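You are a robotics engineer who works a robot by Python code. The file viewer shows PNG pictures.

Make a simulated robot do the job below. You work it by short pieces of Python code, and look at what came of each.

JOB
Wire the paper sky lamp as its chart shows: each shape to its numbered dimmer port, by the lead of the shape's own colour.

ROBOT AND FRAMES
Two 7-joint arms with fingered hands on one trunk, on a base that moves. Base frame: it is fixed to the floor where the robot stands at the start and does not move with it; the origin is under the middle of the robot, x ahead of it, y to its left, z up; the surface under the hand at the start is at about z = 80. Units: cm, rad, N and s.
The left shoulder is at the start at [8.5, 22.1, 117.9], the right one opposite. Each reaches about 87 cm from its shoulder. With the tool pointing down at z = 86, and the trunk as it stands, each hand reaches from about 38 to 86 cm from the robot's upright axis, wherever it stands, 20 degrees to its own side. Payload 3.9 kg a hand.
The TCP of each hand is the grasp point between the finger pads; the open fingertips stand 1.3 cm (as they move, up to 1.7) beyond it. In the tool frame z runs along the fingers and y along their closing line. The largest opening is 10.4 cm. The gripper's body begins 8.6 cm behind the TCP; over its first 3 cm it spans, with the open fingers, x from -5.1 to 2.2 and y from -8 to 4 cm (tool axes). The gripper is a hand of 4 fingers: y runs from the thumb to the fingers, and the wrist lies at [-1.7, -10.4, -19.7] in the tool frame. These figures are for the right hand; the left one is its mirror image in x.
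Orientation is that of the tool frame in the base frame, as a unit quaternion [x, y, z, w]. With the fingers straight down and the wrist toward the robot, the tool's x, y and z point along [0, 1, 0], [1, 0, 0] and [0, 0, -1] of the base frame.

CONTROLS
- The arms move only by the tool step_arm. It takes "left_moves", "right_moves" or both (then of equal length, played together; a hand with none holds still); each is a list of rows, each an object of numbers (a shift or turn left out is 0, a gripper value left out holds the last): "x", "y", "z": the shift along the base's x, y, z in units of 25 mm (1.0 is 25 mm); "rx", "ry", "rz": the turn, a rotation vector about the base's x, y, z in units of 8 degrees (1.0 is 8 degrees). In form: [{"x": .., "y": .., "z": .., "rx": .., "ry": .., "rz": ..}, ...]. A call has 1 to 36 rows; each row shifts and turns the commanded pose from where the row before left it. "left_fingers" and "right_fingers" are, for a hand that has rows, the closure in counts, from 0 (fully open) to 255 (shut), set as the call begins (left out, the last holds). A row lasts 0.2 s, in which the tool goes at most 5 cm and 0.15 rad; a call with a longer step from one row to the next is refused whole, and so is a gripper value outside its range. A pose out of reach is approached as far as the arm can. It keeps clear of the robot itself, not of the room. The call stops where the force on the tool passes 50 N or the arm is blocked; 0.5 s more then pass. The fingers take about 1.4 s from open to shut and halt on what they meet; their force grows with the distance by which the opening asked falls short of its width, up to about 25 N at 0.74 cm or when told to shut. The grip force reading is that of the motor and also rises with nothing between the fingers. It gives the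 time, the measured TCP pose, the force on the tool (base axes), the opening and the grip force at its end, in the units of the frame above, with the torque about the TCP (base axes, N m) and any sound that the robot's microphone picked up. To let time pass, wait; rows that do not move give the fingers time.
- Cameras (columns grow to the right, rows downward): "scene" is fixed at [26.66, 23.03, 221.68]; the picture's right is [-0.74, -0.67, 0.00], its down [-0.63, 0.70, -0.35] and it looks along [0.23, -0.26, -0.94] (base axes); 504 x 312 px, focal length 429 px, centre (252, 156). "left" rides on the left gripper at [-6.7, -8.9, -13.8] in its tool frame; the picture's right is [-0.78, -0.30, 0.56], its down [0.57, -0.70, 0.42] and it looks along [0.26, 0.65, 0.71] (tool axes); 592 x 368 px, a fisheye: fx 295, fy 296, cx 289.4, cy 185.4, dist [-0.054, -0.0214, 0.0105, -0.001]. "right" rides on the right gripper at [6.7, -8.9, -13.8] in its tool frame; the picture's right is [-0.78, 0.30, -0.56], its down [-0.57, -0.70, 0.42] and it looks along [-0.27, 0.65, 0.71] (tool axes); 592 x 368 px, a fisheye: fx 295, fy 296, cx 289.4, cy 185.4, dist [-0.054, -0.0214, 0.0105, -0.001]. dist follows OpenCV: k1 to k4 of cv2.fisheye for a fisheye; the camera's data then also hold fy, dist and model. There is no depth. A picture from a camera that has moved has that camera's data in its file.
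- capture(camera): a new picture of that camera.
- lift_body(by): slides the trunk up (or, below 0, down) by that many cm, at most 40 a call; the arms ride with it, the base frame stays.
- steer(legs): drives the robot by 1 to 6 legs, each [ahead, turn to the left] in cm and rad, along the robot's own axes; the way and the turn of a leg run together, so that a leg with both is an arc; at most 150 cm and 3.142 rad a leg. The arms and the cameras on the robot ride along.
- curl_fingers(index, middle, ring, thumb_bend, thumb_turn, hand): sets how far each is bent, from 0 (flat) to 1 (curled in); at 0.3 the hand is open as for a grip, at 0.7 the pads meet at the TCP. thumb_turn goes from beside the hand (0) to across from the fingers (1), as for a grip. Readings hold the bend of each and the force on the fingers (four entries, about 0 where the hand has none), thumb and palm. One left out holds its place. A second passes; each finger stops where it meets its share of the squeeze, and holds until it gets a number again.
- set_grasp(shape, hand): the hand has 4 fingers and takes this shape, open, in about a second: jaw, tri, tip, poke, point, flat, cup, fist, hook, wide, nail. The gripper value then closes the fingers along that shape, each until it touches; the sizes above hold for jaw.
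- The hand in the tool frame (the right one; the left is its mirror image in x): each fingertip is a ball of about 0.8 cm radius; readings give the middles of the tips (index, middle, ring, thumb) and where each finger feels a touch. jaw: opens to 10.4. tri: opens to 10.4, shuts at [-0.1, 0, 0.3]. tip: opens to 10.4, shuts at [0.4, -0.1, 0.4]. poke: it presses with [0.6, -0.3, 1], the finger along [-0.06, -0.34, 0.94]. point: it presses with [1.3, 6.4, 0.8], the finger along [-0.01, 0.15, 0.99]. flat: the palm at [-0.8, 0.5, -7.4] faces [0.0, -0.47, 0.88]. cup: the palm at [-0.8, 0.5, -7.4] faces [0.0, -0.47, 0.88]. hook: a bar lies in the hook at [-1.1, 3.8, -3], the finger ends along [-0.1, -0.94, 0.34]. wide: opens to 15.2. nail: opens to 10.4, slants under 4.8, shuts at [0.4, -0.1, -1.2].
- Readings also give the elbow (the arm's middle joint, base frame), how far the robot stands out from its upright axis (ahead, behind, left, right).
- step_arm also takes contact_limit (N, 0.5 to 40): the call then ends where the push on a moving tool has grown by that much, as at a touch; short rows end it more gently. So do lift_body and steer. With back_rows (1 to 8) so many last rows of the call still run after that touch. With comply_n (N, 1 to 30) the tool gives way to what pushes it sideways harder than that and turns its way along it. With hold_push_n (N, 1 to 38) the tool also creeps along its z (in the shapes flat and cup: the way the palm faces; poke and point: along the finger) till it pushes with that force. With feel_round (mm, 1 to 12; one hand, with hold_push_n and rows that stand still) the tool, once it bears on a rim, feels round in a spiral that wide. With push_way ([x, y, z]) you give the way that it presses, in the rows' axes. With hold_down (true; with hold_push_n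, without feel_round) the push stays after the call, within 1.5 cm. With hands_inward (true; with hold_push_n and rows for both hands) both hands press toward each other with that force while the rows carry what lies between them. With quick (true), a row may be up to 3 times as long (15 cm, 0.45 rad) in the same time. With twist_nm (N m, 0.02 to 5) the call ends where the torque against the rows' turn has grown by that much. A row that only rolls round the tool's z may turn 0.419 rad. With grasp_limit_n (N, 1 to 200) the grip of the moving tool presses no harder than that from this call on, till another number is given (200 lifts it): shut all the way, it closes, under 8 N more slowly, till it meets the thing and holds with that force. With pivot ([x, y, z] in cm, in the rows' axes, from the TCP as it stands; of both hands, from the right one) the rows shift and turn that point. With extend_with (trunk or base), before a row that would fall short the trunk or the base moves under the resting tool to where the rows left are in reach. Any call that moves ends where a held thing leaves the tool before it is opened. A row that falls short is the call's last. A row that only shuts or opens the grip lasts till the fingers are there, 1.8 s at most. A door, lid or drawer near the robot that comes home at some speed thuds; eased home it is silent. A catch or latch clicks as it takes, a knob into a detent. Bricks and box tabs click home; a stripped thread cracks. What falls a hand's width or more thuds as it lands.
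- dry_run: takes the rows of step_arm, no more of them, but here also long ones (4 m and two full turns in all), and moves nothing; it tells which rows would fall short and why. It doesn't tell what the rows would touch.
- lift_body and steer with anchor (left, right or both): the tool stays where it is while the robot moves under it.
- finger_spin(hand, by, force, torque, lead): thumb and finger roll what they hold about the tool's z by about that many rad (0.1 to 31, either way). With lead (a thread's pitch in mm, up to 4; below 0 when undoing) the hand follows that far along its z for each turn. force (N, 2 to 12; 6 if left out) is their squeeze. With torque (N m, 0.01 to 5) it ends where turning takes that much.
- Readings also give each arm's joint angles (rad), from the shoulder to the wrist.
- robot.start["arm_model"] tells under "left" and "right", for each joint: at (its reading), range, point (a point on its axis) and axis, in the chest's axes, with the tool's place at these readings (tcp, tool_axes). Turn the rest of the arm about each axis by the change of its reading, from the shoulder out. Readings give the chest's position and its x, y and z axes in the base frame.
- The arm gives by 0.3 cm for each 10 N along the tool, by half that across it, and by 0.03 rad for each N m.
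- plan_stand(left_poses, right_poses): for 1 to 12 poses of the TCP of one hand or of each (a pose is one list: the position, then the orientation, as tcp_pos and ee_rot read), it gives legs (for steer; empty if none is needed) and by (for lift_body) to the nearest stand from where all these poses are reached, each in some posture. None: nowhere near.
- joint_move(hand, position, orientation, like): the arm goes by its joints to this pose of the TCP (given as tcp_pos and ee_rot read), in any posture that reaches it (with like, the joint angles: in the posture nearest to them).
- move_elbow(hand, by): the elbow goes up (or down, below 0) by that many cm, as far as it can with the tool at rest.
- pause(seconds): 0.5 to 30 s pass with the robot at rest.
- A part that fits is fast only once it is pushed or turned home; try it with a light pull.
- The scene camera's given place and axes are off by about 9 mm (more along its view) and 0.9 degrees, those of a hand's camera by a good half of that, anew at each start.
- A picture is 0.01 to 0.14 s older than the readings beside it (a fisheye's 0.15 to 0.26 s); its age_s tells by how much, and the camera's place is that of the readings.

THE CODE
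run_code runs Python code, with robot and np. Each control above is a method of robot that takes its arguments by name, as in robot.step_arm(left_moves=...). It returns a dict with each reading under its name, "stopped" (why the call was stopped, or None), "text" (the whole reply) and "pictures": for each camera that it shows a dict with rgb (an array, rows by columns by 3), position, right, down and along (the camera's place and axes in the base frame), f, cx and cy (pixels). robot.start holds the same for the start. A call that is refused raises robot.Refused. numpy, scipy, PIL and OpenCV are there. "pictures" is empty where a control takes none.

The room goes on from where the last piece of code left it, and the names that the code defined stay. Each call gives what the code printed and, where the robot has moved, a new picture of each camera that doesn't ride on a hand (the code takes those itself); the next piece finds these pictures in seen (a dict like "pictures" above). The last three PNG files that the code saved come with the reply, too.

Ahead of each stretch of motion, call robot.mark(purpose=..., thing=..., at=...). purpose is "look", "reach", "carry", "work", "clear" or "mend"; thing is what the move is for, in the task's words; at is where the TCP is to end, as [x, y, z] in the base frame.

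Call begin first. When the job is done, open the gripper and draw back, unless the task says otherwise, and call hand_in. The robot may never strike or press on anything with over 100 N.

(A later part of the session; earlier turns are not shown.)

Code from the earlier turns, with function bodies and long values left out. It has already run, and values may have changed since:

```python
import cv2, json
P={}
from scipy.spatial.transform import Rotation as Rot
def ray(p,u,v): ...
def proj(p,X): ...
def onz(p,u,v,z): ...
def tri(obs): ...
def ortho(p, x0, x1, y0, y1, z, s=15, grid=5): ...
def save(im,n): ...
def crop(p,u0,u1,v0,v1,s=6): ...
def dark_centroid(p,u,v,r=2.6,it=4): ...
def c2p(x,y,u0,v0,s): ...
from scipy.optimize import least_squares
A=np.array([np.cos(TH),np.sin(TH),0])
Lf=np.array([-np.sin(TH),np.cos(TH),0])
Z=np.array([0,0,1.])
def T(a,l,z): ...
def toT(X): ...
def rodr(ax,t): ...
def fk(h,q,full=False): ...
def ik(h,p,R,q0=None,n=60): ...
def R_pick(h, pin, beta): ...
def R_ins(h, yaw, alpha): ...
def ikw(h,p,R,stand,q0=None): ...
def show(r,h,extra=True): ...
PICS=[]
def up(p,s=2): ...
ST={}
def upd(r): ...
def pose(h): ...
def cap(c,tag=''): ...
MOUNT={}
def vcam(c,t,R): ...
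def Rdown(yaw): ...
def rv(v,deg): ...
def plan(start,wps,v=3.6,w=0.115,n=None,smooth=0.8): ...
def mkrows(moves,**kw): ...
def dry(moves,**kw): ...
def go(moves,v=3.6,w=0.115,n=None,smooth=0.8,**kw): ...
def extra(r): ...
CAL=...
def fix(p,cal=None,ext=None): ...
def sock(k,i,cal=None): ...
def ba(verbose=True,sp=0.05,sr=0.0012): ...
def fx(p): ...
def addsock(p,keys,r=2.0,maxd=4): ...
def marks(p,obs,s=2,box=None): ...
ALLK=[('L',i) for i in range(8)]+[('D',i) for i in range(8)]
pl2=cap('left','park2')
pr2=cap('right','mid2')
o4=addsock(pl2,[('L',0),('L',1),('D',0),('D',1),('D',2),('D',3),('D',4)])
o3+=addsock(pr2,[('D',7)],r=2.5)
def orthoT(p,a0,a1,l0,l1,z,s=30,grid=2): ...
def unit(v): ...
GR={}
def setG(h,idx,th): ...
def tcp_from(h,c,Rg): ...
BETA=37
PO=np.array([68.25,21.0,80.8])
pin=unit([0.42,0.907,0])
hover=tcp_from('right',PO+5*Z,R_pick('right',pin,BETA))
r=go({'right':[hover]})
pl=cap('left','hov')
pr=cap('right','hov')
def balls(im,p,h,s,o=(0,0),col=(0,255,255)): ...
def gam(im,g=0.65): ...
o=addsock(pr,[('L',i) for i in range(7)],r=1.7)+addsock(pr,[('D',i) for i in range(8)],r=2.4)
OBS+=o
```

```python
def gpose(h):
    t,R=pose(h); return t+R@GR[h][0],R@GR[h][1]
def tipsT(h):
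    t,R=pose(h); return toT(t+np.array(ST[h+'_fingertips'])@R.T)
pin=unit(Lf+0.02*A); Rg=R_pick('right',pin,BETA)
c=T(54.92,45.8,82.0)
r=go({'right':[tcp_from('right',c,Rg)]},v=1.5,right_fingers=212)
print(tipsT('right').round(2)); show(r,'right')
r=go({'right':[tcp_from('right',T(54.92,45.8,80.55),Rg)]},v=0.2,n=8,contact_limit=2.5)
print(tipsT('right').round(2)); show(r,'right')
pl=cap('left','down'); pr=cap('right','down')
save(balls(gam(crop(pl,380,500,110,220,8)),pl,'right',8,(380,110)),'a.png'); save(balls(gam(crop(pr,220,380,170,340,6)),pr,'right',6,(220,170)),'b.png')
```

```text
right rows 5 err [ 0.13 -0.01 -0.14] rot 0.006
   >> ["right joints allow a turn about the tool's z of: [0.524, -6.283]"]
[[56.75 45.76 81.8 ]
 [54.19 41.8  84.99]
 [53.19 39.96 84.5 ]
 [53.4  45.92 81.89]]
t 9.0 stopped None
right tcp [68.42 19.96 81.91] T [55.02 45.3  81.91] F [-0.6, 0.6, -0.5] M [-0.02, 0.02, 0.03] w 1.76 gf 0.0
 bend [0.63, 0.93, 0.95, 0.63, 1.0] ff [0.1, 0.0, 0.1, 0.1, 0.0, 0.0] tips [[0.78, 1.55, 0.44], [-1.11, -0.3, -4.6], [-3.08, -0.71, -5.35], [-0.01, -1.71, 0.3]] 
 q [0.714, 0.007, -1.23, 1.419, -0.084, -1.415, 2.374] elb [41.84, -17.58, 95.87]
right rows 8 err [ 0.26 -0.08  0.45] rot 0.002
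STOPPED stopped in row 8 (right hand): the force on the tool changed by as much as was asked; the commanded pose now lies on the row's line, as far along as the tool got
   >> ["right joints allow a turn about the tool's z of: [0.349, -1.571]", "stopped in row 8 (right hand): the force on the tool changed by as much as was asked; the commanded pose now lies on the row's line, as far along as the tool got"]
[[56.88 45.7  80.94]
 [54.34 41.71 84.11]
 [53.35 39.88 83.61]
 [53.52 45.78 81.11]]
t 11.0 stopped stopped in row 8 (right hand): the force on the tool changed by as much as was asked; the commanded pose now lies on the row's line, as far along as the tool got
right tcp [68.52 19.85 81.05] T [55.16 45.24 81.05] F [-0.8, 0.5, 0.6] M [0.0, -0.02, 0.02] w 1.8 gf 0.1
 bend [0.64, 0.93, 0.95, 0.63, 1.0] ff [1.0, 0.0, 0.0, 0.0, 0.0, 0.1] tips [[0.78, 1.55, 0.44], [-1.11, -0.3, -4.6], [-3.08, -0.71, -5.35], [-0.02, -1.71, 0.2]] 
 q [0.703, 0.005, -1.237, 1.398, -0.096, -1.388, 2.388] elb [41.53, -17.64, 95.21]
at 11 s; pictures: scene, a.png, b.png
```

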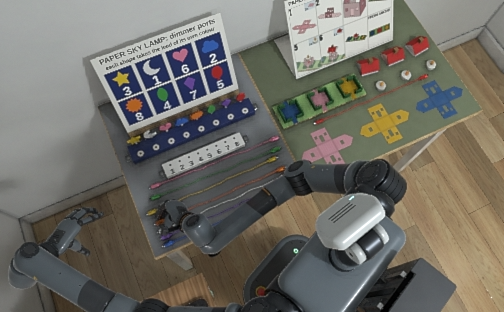

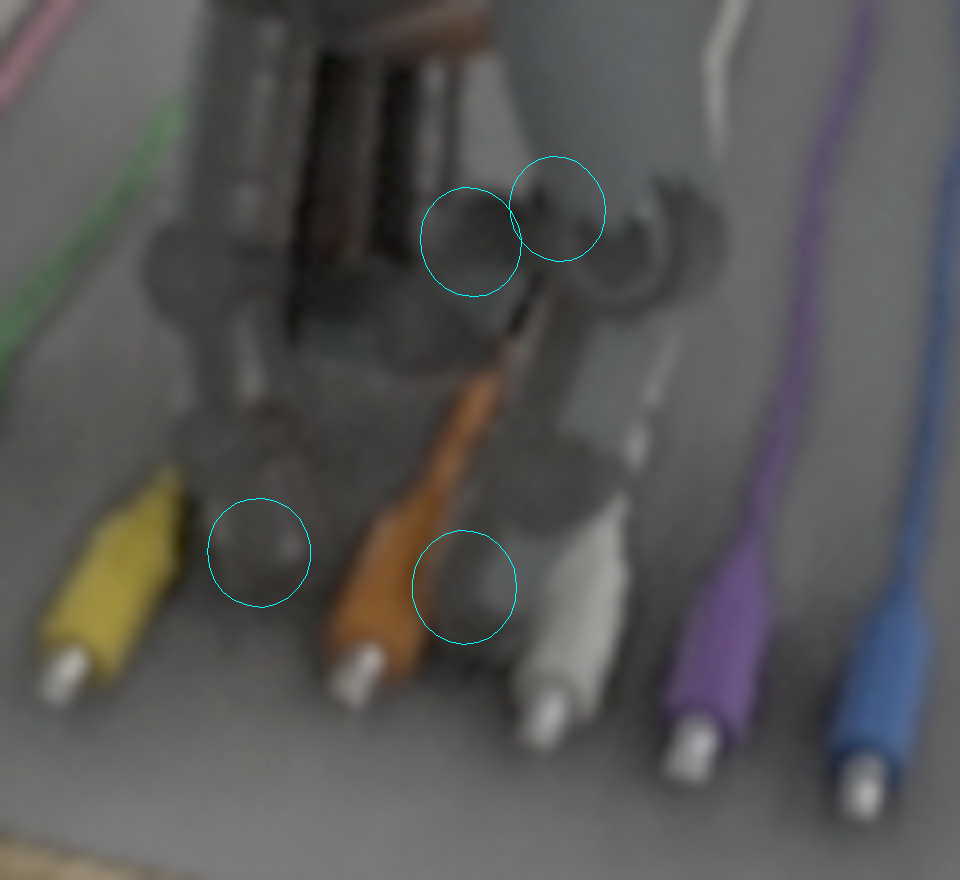

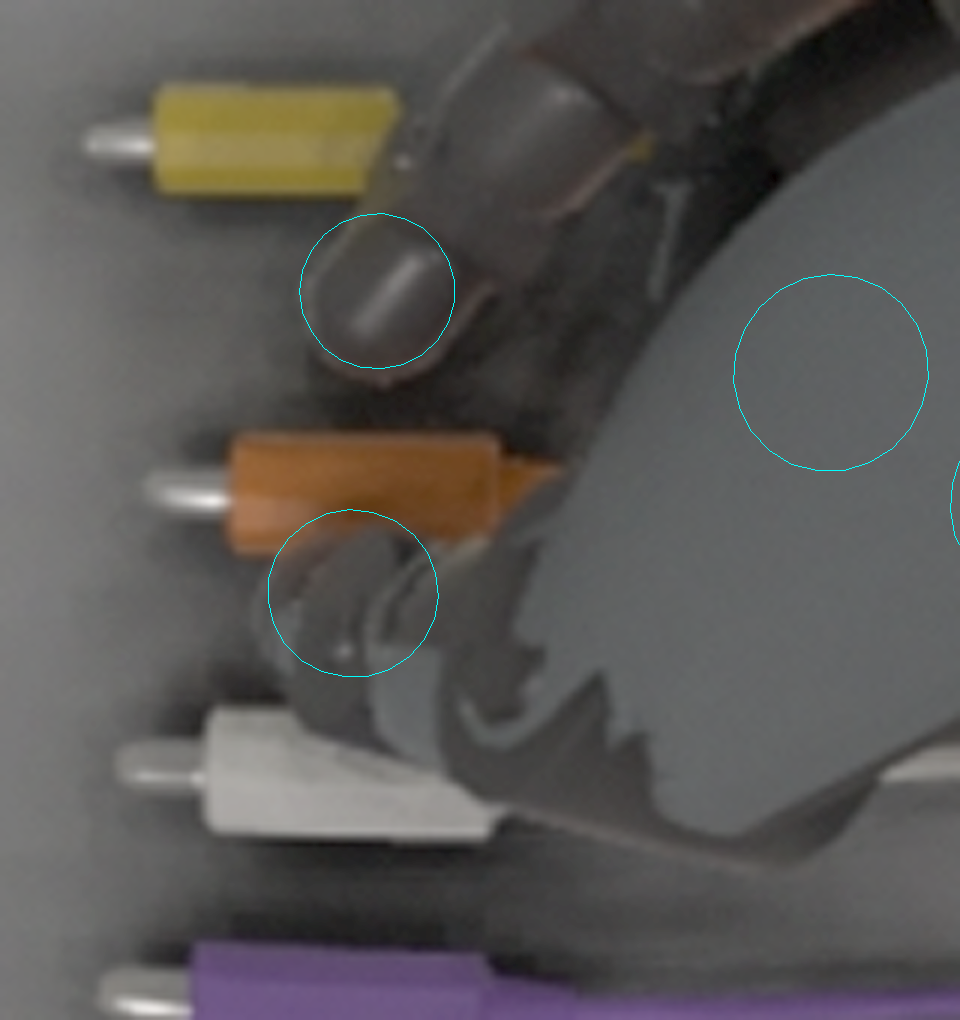

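```python
for c in ('left','right'):
    for p in PICS:
        if p['cam']==c and 'pose' in p:
            t,R=p['pose']; Rc=np.c_[p['right'],p['down'],p['along']]
            print(c,p['tag'],(R.T@(p['position']-t)).round(2),Rot.from_matrix(MOUNT[c][1].T@R.T@Rc).as_rotvec().round(4))
r=robot.capture(camera='right'); print(r.keys(),r['text'],r.get('taken'))
o=addsock(pr,[('L',i) for i in range(6)],r=1.7)+addsock(pr,[('D',i) for i in range(2,8)],r=2.2)
save(marks(pr,o),'a.png')
save(gam(orthoT(pr,48,62,41,52,80.55,60,1)),'b.png'); save(gam(orthoT(pl,48,62,41,52,80.55,60,1)),'c.png')
```

```text
left start [ -6.88  -9.05 -13.77] [-0. -0. -0.]
left drive [ -6.79  -8.92 -13.84] [-0.001   0.0006  0.0021]
left park [ -6.82  -8.99 -13.67] [ 0.0036 -0.0006 -0.0005]
left park2 [ -6.82  -8.99 -13.67] [ 0.0036 -0.0006 -0.0005]
left hov [ -6.84  -8.79 -13.86] [ 0.      0.0012 -0.0004]
left down [ -6.89  -8.77 -13.86] [-0.0025 -0.0007  0.0002]
right start [  6.61  -8.96 -13.73] [ 0. -0. -0.]
right drive [  6.51  -8.96 -13.86] [0.0005 0.0006 0.0022]
right mid [  6.84  -9.02 -13.93] [ 0.0004 -0.0004 -0.0002]
right mid2 [  6.84  -9.02 -13.93] [ 0.0004 -0.0004 -0.0002]
right hov [  6.6   -8.84 -13.91] [0.0022 0.0019 0.003 ]
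right down [  6.79  -8.98 -13.92] [ 0.0014 -0.0004  0.0024]
dict_keys(['stopped', 'text', 'taken', 'pictures']) taken 
('L', 0) -0.1 -1.1; ('L', 1) -0.3 -1.1; ('L', 2) -0.3 -1.1; ('L', 3) -0.5 -1.2; ('L', 4) -0.6 -1.2; ('L', 5) -0.6 -1.2; 
('D', 2) -0.4 -1.5; ('D', 3) -0.5 -1.5; ('D', 4) -0.6 -1.5; ('D', 5) -0.5 -1.4; ('D', 6) -0.5 -1.5; ('D', 7) -0.5 -1.4;
at 11 s; pictures: a.png, b.png, c.png
```

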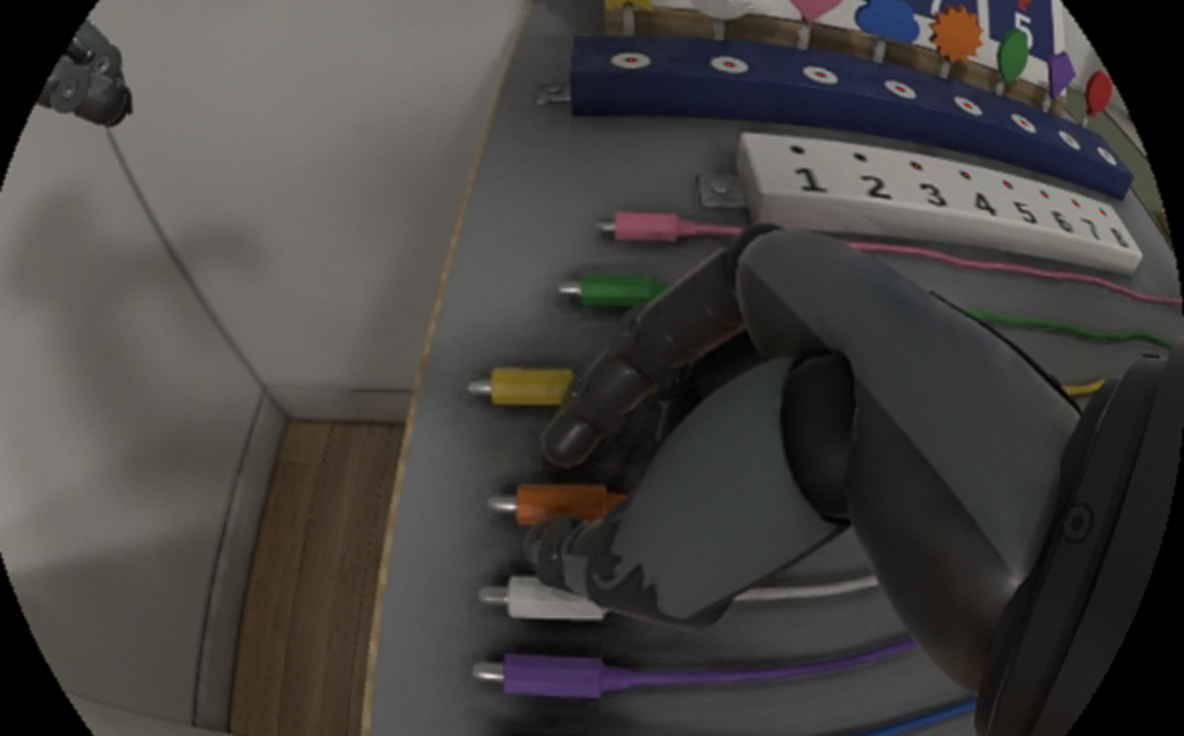

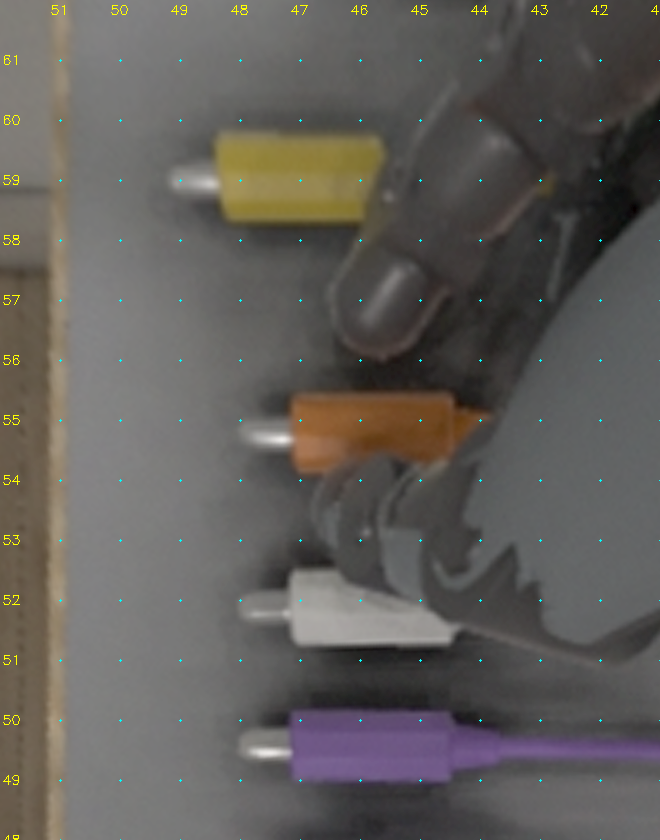

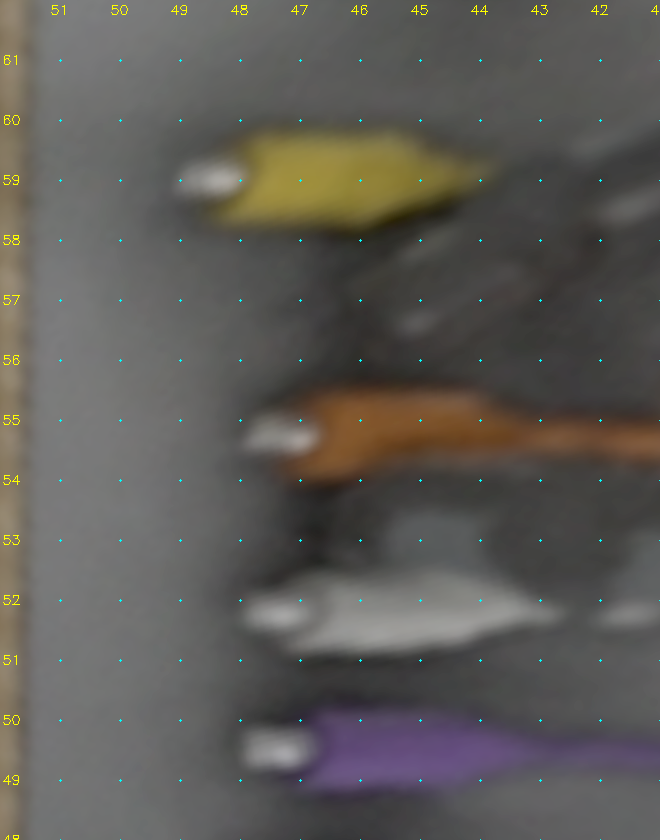

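```python
OBS+=o; 
MOUNT['right']=(np.array([6.72,-8.92,-13.83]),MOUNT['right'][1]@Rot.from_rotvec([.0009,.0004,.0014]).as_matrix())
MOUNT['left']=(np.array([-6.75,-8.92,-13.83]),MOUNT['left'][1])
res=ba(sp=0.08,sr=0.0015)
def truepose(p):
    # tool pose from the located camera
    q=fx(p); c=p['cam']; Rc=np.c_[q['right'],q['down'],q['along']]; d=CAL[c]
    Rm=MOUNT[c][1]@Rot.from_rotvec(d[3:]).as_matrix(); tm=MOUNT[c][0]+MOUNT[c][1]@d[:3]
    R=Rc@Rm.T; return q['position']-R@tm,R
t,R=truepose(pr); print(toT(t+pr['tips']@R.T).round(2))
def row(d=(0,0,0),rot=(0,0,0)):
    d=np.asarray(d,float)/2.5; rot=np.asarray(rot,float)/8
    return dict(zip(['x','y','z','rx','ry','rz'],[round(float(a),5) for a in np.r_[d,rot]]))
robot.mark(purpose='reach',thing='plug of the orange lead',at=[68.3,20.0,81.0])
r=upd(robot.step_arm(right_moves=[row(T(-0.1,0,-0.08)),row(T(-0.1,0,-0.07))]+[row()]*3,right_fingers=255))
show(r,'right'); print(extra(r)); print(tipsT('right').round(2))
pl=cap('left','closed'); pr=cap('right','closed')
save(balls(gam(crop(pl,380,500,110,220,8)),pl,'right',8,(380,110)),'a.png'); save(balls(gam(crop(pr,220,380,170,340,6)),pr,'right',6,(220,170)),'b.png')
```

```text
left [ 0.2009 -0.1853 -0.1061 -0.0035  0.0045  0.0035] +- [0.205 0.214 0.192 0.003 0.003 0.002]
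right [0.0775 0.1968 0.4695 0.0006 0.0068 0.0022] +- [0.158 0.211 0.173 0.003 0.002 0.002]
scene [ 1.401e-01 -8.840e-02  1.270e+00 -4.000e-04  9.100e-03  5.900e-03] +- [0.637 0.638 0.476 0.005 0.005 0.004]
L [ 7.87408e+01  2.33168e+01  8.30515e+01 -9.70000e-03  5.60160e+00] +- [0.127 0.146 0.26  0.003 0.021]
D [ 7.09334e+01  2.33779e+01  8.22271e+01 -9.50000e-03  3.40170e+00] +- [0.126 0.148 0.258 0.003 0.013]
   left start 16 rms 0.03 [ 0.035  0.057 -0.006 -0.001  0.001  0.   ]
   right start 16 rms 0.06 [-0.003 -0.026 -0.056  0.001 -0.     0.001]
   scene start 16 rms 0.04 [ 0.002 -0.001  0.012 -0.     0.     0.   ]
   right mid2 7 rms 0.07 [ 0.11  -0.044  0.06   0.     0.001 -0.001]
   left park2 7 rms 0.07 [-0.024 -0.069  0.     0.001 -0.001  0.   ]
   right hov 15 rms 0.06 [-0.071 -0.001  0.039 -0.    -0.001 -0.001]
   right down 12 rms 0.04 [-0.018  0.091 -0.021 -0.001  0.     0.001]
[[56.75 45.74 81.03]
 [54.21 41.75 84.19]
 [53.21 39.92 83.69]
 [53.39 45.83 81.2 ]]
t 12.4 stopped None
right tcp [68.   20.16 81.44] T [54.56 45.32 81.44] F [-1.8, 1.1, 9.0] M [0.01, -0.01, -0.07] w 0.12 gf 21.8
 bend [0.71, 0.96, 0.98, 0.69, 1.0] ff [17.4, 0.0, 0.0, 0.1, 15.3, 0.0] tips [[0.65, 0.28, 0.31], [-1.17, -0.36, -5.08], [-3.01, -0.78, -5.91], [-0.25, -0.61, 0.06]] 
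 q [0.7, 0.003, -1.237, 1.407, -0.103, -1.391, 2.391] elb [41.3, -17.55, 95.26]
["right joints allow a turn about the tool's z of: [0.349, -1.571]"]
[[55.02 45.93 81.54]
 [53.65 41.45 84.83]
 [52.68 39.67 84.46]
 [53.9  45.33 81.33]]
at 12 s; pictures: scene, a.png, b.png
```

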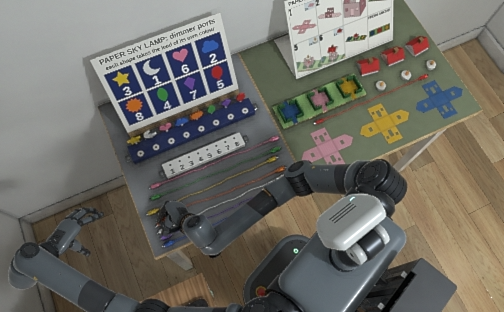

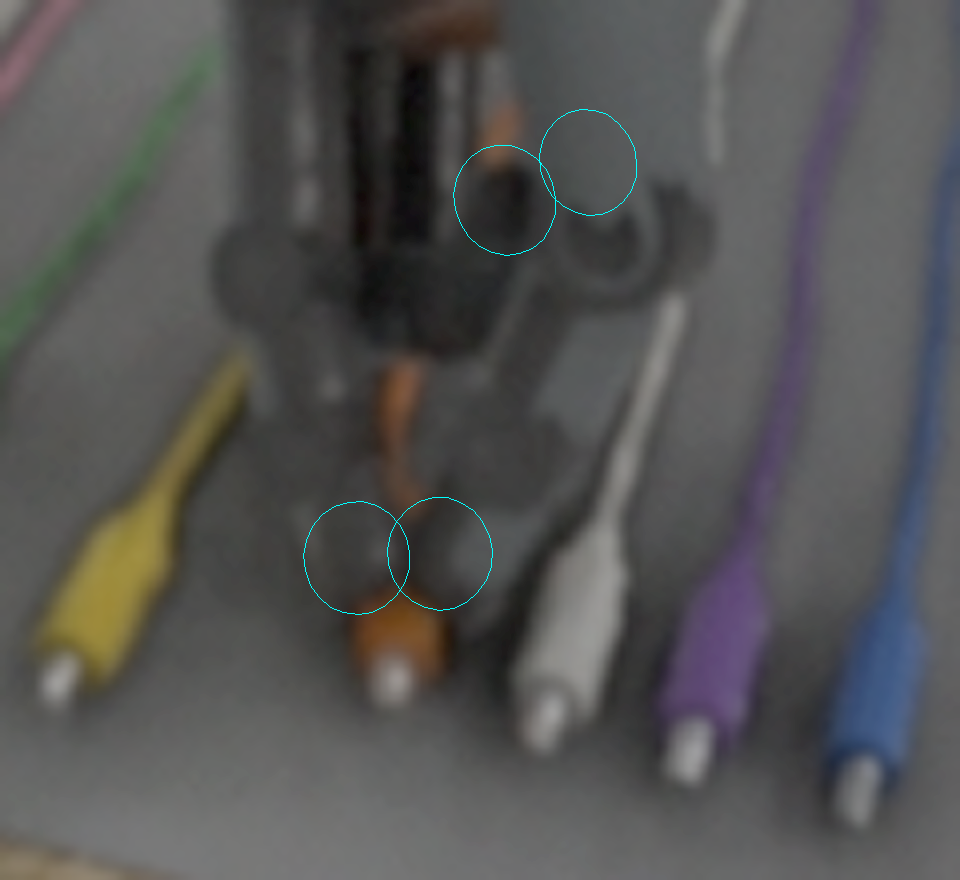

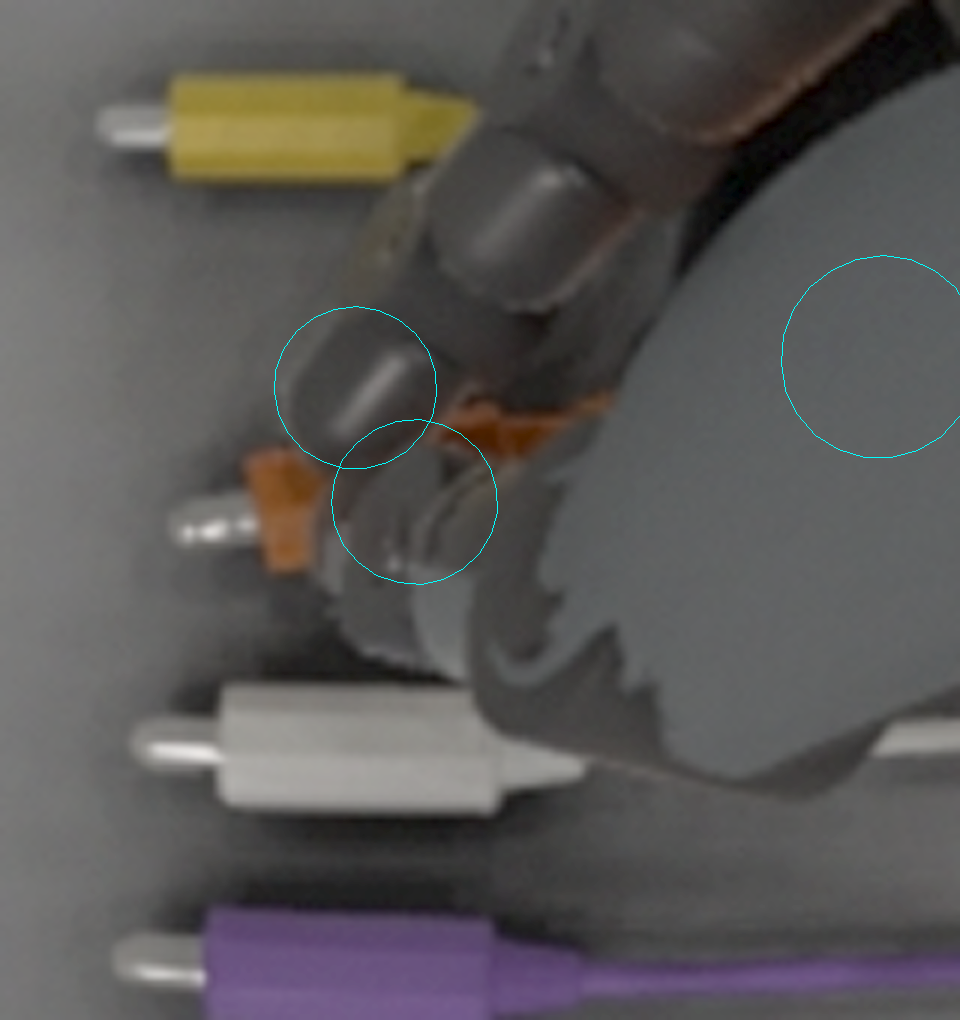

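```python
pd_=[p for p in PICS if p['cam']=='right' and p['tag']=='down'][0]; ph=[p for p in PICS if p['cam']=='right' and p['tag']=='hov'][0]
a=balls(gam(crop(pd_,15,85,10,75,12),0.55),pd_,'left',12,(15,10)); b=balls(gam(crop(ph,40,110,50,115,12),0.55),ph,'left',12,(40,50))
save(np.concatenate([a,b],1),'a.png')
a=balls(gam(crop(pl,220,300,135,210,11),0.5),pl,'left',11,(220,135)); b=balls(gam(crop(pl,270,350,290,365,11),0.5),pl,'left',11,(270,290))
save(np.concatenate([a,b],1),'b.png')
a=gam(crop(P['right'],220,300,290,365,11),0.5); b=gam(crop(ph,0,80,175,250,11),0.5)
save(np.concatenate([a,b],1),'c.png')
print(r['text'])
```

```text
time_s: 12.4
left_tcp_pos: [77.89, 36.49, 91.86]
left_ee_rot: [0.955, 0.229, -0.114, 0.151]
left_wrist_force: [0.3, 0.3, 0.5]
left_mean force: [-0.15, 0.32, -0.19]
left_wrist_torque: [0.03, 0.02, -0.02]
left_gripper_width: 10.39
left_grip_force: 0.0
left_shape: jaw
left_bend: [0.3, 0.3, 0.3, 0.3, 0.98]
left_finger forces: [0.0, 0.1, 0.0, 0.1, 0.0, 0.1]
left_fingertips: [[-1.12, 5.91, 0.32], [1.04, 5.97, 0.39], [3.42, 6.05, 0.08], [-0.04, -6.03, 0.07]]
left_joint angles: [0.843, 0.834, -0.168, 0.819, 1.707, -1.672, -1.063]
left_elbow: [44.56, 40.19, 108.3]
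right_tcp_pos: [68.0, 20.16, 81.44]
right_ee_rot: [0.861, 0.394, 0.253, -0.198]
right_wrist_force: [-1.8, 1.1, 9.0]
right_mean force: [-0.47, 0.55, 6.04]
right_wrist_torque: [0.01, -0.01, -0.07]
right_gripper_width: 0.12
right_grip_force: 21.8
right_shape: tip
right_bend: [0.71, 0.96, 0.98, 0.69, 1.0]
right_finger forces: [17.4, 0.0, 0.0, 0.1, 15.3, 0.0]
right_fingertips: [[0.65, 0.28, 0.31], [-1.17, -0.36, -5.08], [-3.01, -0.78, -5.91], [-0.25, -0.61, 0.06]]
right_touch: [[0.27, 0.35, 0.9], -, -, [-0.15, -0.24, 0.55]]
right_joint angles: [0.7, 0.003, -1.237, 1.407, -0.103, -1.391, 2.391]
right_elbow: [41.3, -17.55, 95.26]
right joints allow a turn about the tool's z of: [0.349, -1.571]
trunk travel left (down, up): [-62.5, 31.5]
robot x, y, heading: [15.39, -0.3, -0.007]
stands out: [70.4, 23.5, 57.9, 28.9]
chest position: [15.11, 0.05, 117.32]
chest axes: [[1.0, -0.0018, 0.001], [0.0018, 1.0, 0.0001], [-0.001, -0.0001, 1.0]]
at 12 s; pictures: a.png, b.png, c.png
```

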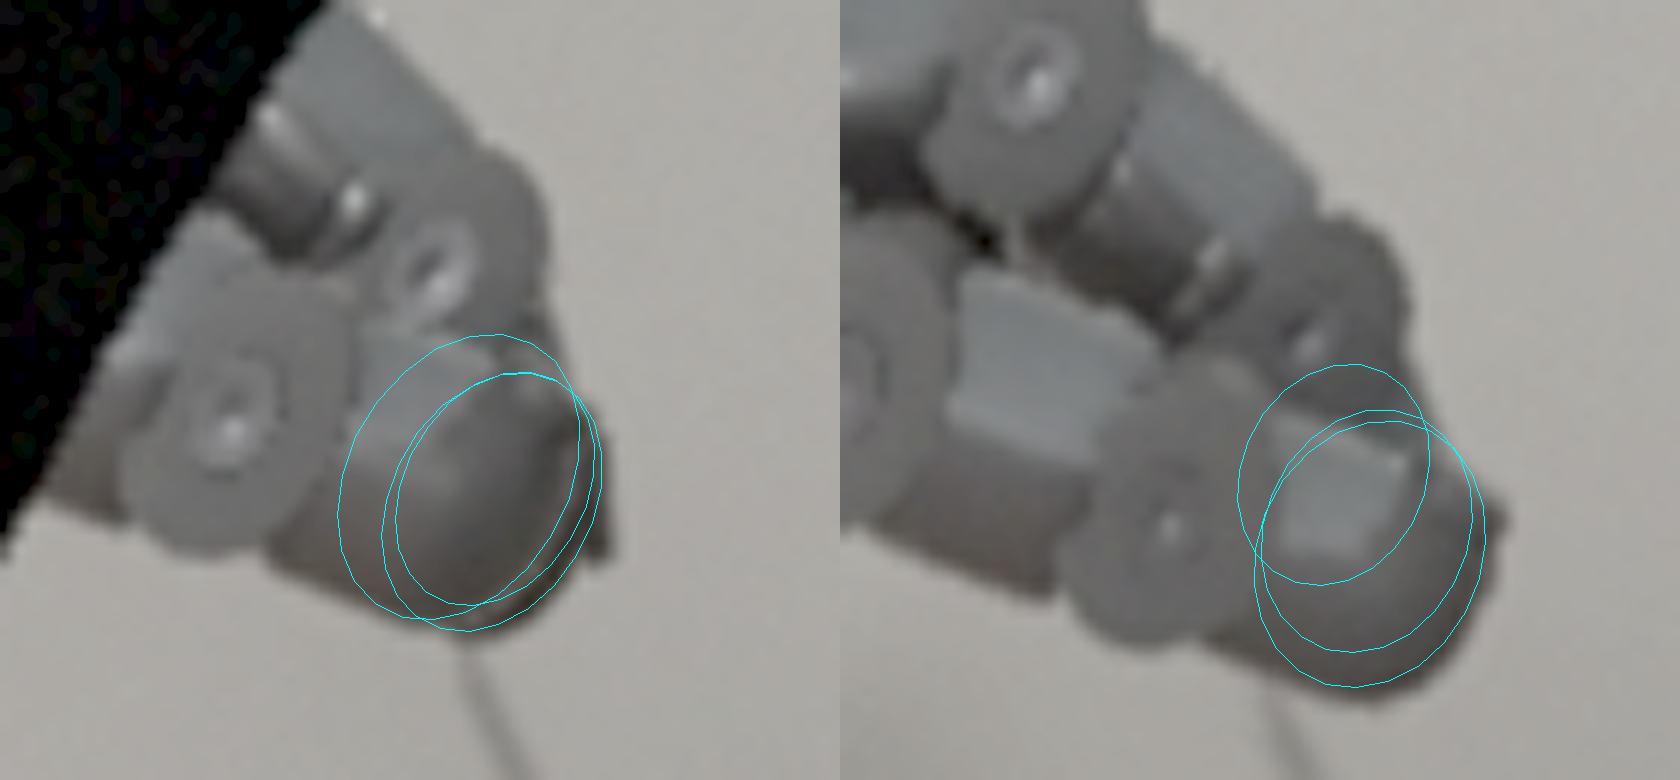

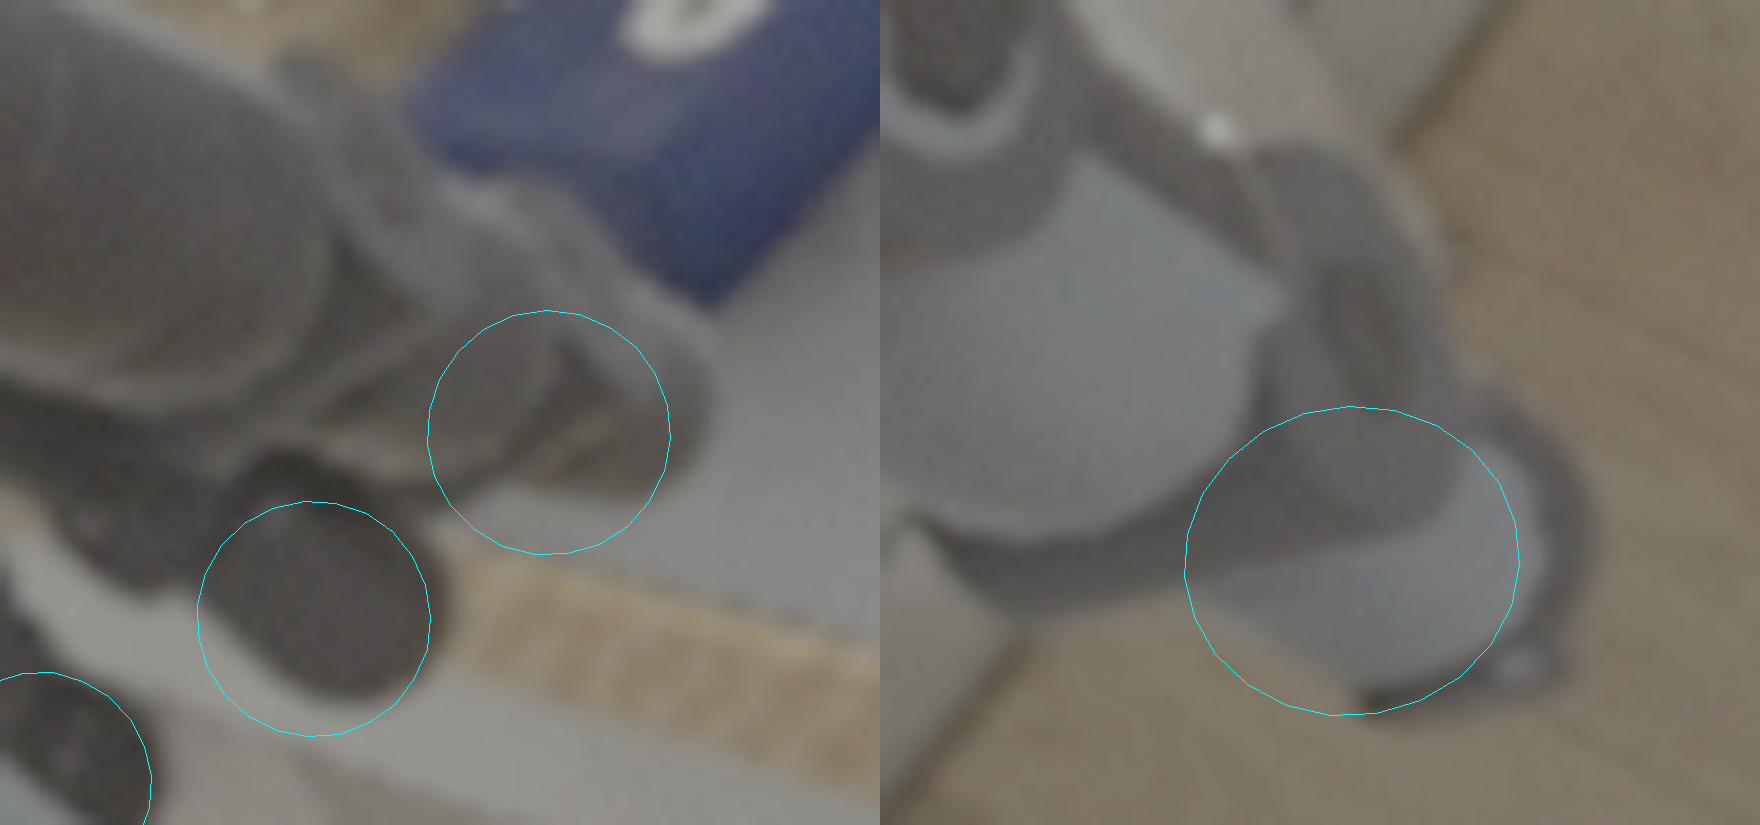

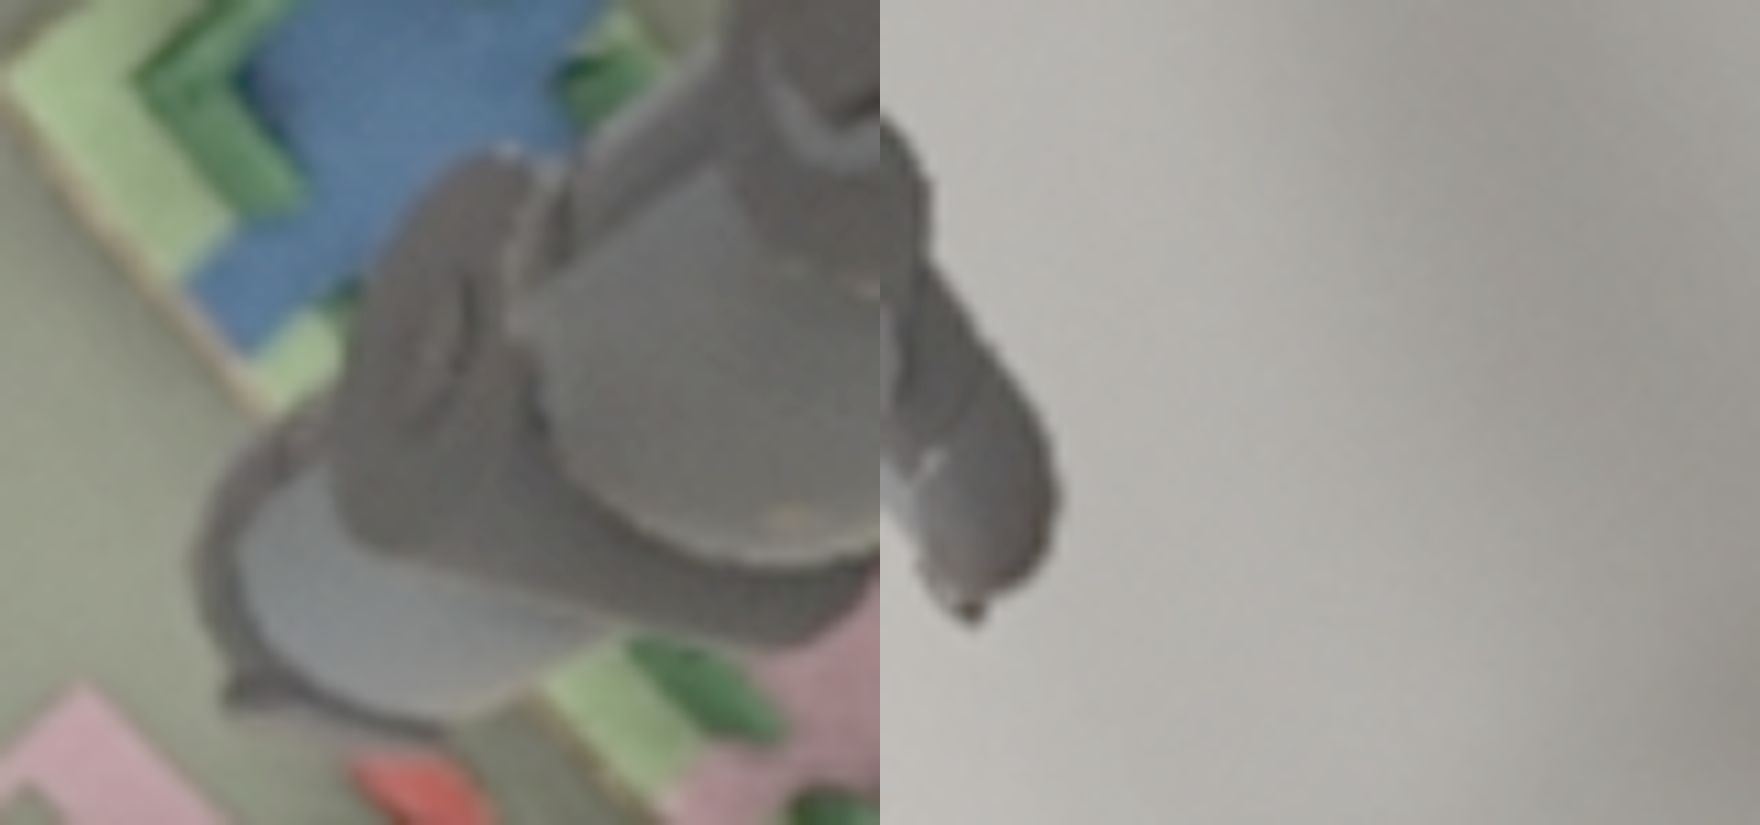

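```python
robot.mark(purpose='mend',thing='plug of the orange lead',at=[68.0,20.1,82.0])
r=upd(robot.step_arm(right_moves=[row(T(0,0,0.5)),row(T(0,0,0.4)),row()],right_fingers=210))
show(r,'right'); print(extra(r)); print(tipsT('right').round(2))
def locate(p,keys=ALLK,sp=0.08,sr=0.0015,verbose=True,maxd=3.5):
    # camera pose of one picture from the sockets that it shows
    ob=[]; g=p['rgb'].astype(float).mean(2).astype(np.float32); p['ext']=np.zeros(6); q=fx(p)
    for k in keys:
        X=sock(*k); u0,v0=proj(q,X)
        if not(6<u0<g.shape[1]-7 and 6<v0<g.shape[0]-7): continue
        # template: dark hole on light ground, warped by the view
        an=np.linspace(0,2*np.pi,16,endpoint=False); C=np.cos(an)[:,None]*A+np.sin(an)[:,None]*Lf
        ring=proj(q,X+(0.72 if k[0]=='L' else 0.75)*C)-[u0,v0]; inn=proj(q,X+0.12*C)-[u0,v0]
        d=np.arange(-maxd,maxd+.01,0.25); DU,DV=np.meshgrid(d,d)
        def samp(o): return cv2.remap(g,(u0+DU.ravel()[:,None]+o[:,0]).astype(np.float32),(v0+DV.ravel()[:,None]+o[:,1]).astype(np.float32),cv2.INTER_CUBIC)
        rg=samp(ring); sc=(rg.mean(1)-1.0*rg.std(1)-samp(inn).mean(1)); j=sc.argmax()
        if sc[j]<18 or rg[j].mean()<70 or rg[j].std()>0.22*rg[j].mean(): continue
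        u,v=u0+DU.ravel()[j],v0+DV.ravel()[j]
        E=np.linalg.lstsq(np.c_[np.cos(an),np.sin(an)],ring,rcond=None)[0]*0.8
        xs=np.linspace(-1,1,21); U,V=np.meshgrid(xs,xs); m=(U*U+V*V<=1); off=np.c_[U[m],V[m]]@E
        for _ in range(5):
            w=cv2.remap(g,(u+off[None,:,0]).astype(np.float32),(v+off[None,:,1]).astype(np.float32),cv2.INTER_CUBIC)[0]
            lo=w.min(); hi=np.percentile(w,80); ww=np.clip(lo+0.6*(hi-lo)-w,0,None)
            u+=ww@off[:,0]/ww.sum(); v+=ww@off[:,1]/ww.sum()
        ob.append((p,k,u,v))
    for it in range(2):
        if not ob: break
        X=np.array([sock(*o[1]) for o in ob]); uv=np.array([o[2:4] for o in ob])
        s=least_squares(lambda e:np.r_[((proj(fix(p,ext=e),X)-uv)/0.15).ravel(),e/([sp]*3+[sr]*3)],np.zeros(6),loss='soft_l1',x_scale=[sp]*3+[sr]*3)
        e=np.linalg.norm(proj(fix(p,ext=s.x),X)-uv,axis=1); p['ext']=s.x
        ob=[o for o,ee in zip(ob,e) if ee<0.5]
    if verbose and ob: print('located',p['cam'],[o[1][0]+str(o[1][1]) for o in ob],'max %.2f'%e.max(),p['ext'].round(3))
    p['ob']=ob; return ob
pl=cap('left','reopen'); pr=cap('right','reopen'); locate(pr); locate(pl)
t,R=truepose(pr); print(toT(t+pr['tips']@R.T).round(2))
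save(gam(orthoT(pr,48,62,38,52,80.57,60,1)),'b.png'); save(gam(orthoT(pl,48,62,38,52,80.57,60,1)),'c.png')
```

```text
t 13.5 stopped None
right tcp [68.12 20.01 81.86] T [54.72 45.23 81.86] F [0.2, 0.5, 0.6] M [-0.01, 0.01, -0.01] w 1.76 gf 0.1
 bend [0.65, 0.94, 0.96, 0.63, 1.0] ff [0.0, 0.0, 0.1, 0.0, 0.0, 0.0] tips [[0.81, 1.43, 0.37], [-1.15, -0.28, -4.81], [-3.03, -0.71, -5.54], [-0.09, -1.61, 0.15]] 
 q [0.702, 0.003, -1.229, 1.417, -0.096, -1.407, 2.377] elb [41.34, -17.46, 95.59]
["right joints allow a turn about the tool's z of: [0.349, -1.571]"]
[[56.34 45.7  81.84]
 [53.9  41.54 85.06]
 [52.92 39.79 84.6 ]
 [53.17 45.67 81.91]]
located right ['L0', 'L1', 'L2', 'L3', 'L4', 'L5', 'L6', 'D0', 'D1', 'D2', 'D3', 'D4', 'D5', 'D6', 'D7'] max 0.19 [ 0.036  0.025 -0.007  0.     0.001 -0.   ]
located left ['L0', 'L1', 'D0', 'D1', 'D2', 'D3', 'D4', 'D5', 'D6'] max 0.18 [ 0.037  0.    -0.095 -0.     0.002  0.003]
[[56.42 45.66 81.81]
 [53.99 41.5  85.03]
 [53.01 39.75 84.57]
 [53.25 45.63 81.88]]
at 13 s; pictures: scene, b.png, c.png
```

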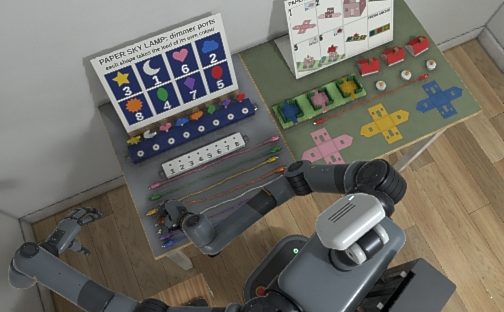

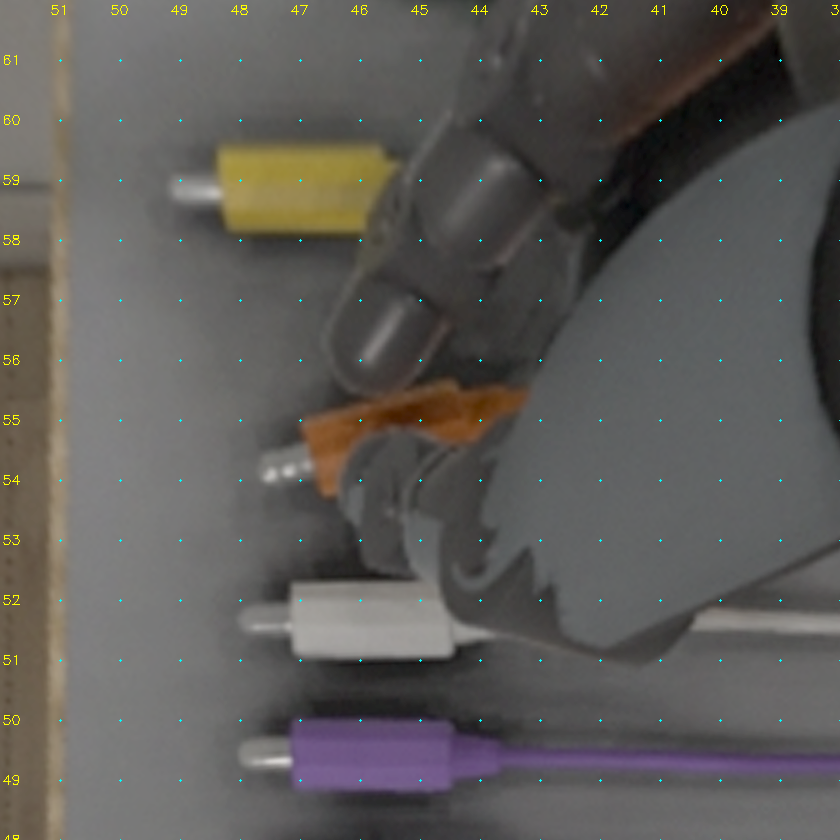

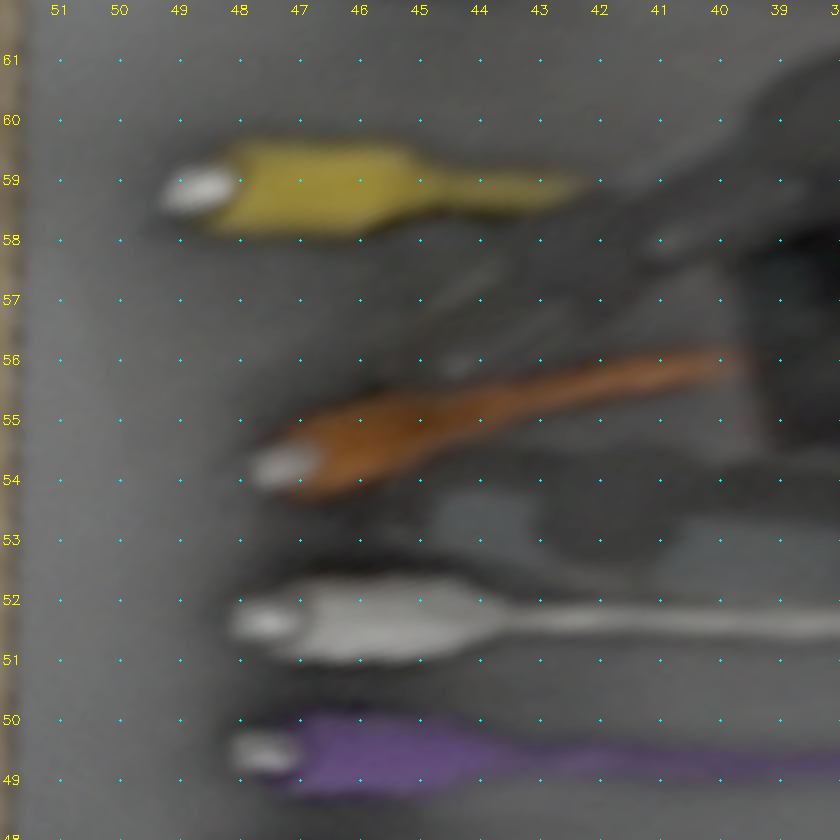

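```python
CUR={}
def pose(h):
    # best estimate of the tool pose: from the located camera if there is one since the last move, else the reading
    if h in CUR and CUR[h][0]==ST['time_s']: return CUR[h][1]
    return np.array(ST[h+'_tcp_pos'],float),Rot.from_quat(ST[h+'_ee_rot']).as_matrix()
def look(h,tag='',verbose=True,keys=ALLK):
    p=cap(h,tag); ob=locate(p,keys,verbose=verbose)
    t,R=truepose(p); t0,R0_=np.array(ST[h+'_tcp_pos'],float),Rot.from_quat(ST[h+'_ee_rot']).as_matrix()
    wv=0.85 if len(ob)>=4 else (0.7 if len(ob)>=2 else 0.5)
    p['est']=(wv*t+(1-wv)*t0,Rot.from_matrix([R,R0_]).mean(weights=[wv,1-wv]).as_matrix()); CUR[h]=(ST['time_s'],p['est'])
    return p
pr=look('right','reopen')
pin=unit(-0.25*A+0.97*Lf); Rg=rv(pin,-3)@R_pick('right',pin,BETA)
print('e',toT(Rg[:,1]).round(3))
r=go({'right':[tcp_from('right',T(54.7,45.5,81.4),Rg)]},v=0.6)
print(tipsT('right').round(2))
r=upd(robot.step_arm(right_moves=[row()]*5,hold_push_n=3,push_way=[0,0,-1]))
show(r,'right'); print(extra(r)); print(r.get('right_touch'),r.get('right_mean force'))
pr=look('right','down2'); pl=look('left','down2'); print(tipsT('right').round(2))
save(balls(gam(crop(pl,380,500,110,220,8)),pl,'right',8,(380,110)),'a.png'); save(balls(gam(crop(pr,220,380,170,340,6)),pr,'right',6,(220,170)),'b.png')
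```

```text
located right ['L0', 'L1', 'L2', 'L3', 'L4', 'L5', 'L6', 'D0', 'D1', 'D2', 'D3', 'D4', 'D5', 'D6', 'D7'] max 0.17 [ 0.039  0.026 -0.007  0.     0.001 -0.   ]
e [0.967 0.249 0.052]
right rows 5 err [ 0.08  0.22 -0.04] rot 0.003
   >> ["right joints allow a turn about the tool's z of: [0.873, -6.283]"]
[[56.51 46.14 81.45]
 [54.88 41.6  84.47]
 [54.45 39.61 83.97]
 [52.97 45.26 81.31]]
t 16.1 stopped None
right tcp [68.08 20.05 81.18] T [54.67 45.25 81.18] F [-0.6, -1.3, 3.3] M [0.01, 0.1, 0.03] w 1.96 gf 0.1
 bend [0.64, 0.93, 0.95, 0.63, 1.0] ff [0.0, 0.0, 0.0, 0.0, 3.4, 0.0] tips [[0.81, 1.63, 0.38], [-1.08, -0.32, -4.63], [-2.99, -0.73, -5.39], [-0.13, -1.9, 0.24]] 
 q [0.702, 0.136, -1.255, 1.504, -0.054, -1.185, 2.19] elb [42.27, -21.2, 95.57]
["right joints allow a turn about the tool's z of: [0.698, -6.283]"]
[None, None, None, [-0.59, -2.05, 1.22]] [-0.35, -0.02, 1.18]
located right ['L0', 'L1', 'L2', 'L3', 'L4', 'L5', 'L6', 'D0', 'D1', 'D2', 'D3', 'D4', 'D5', 'D6'] max 0.20 [ 0.007 -0.041  0.045  0.002  0.003 -0.002]
located left ['L0', 'L1', 'D0', 'D1', 'D2', 'D3', 'D4', 'D5', 'D6'] max 0.17 [-0.023  0.017  0.01  -0.001  0.     0.004]
[[56.38 46.03 81.3 ]
 [54.77 41.47 84.31]
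 [54.34 39.48 83.79]
 [52.84 45.15 81.16]]
at 16 s; pictures: scene, a.png, b.png
```

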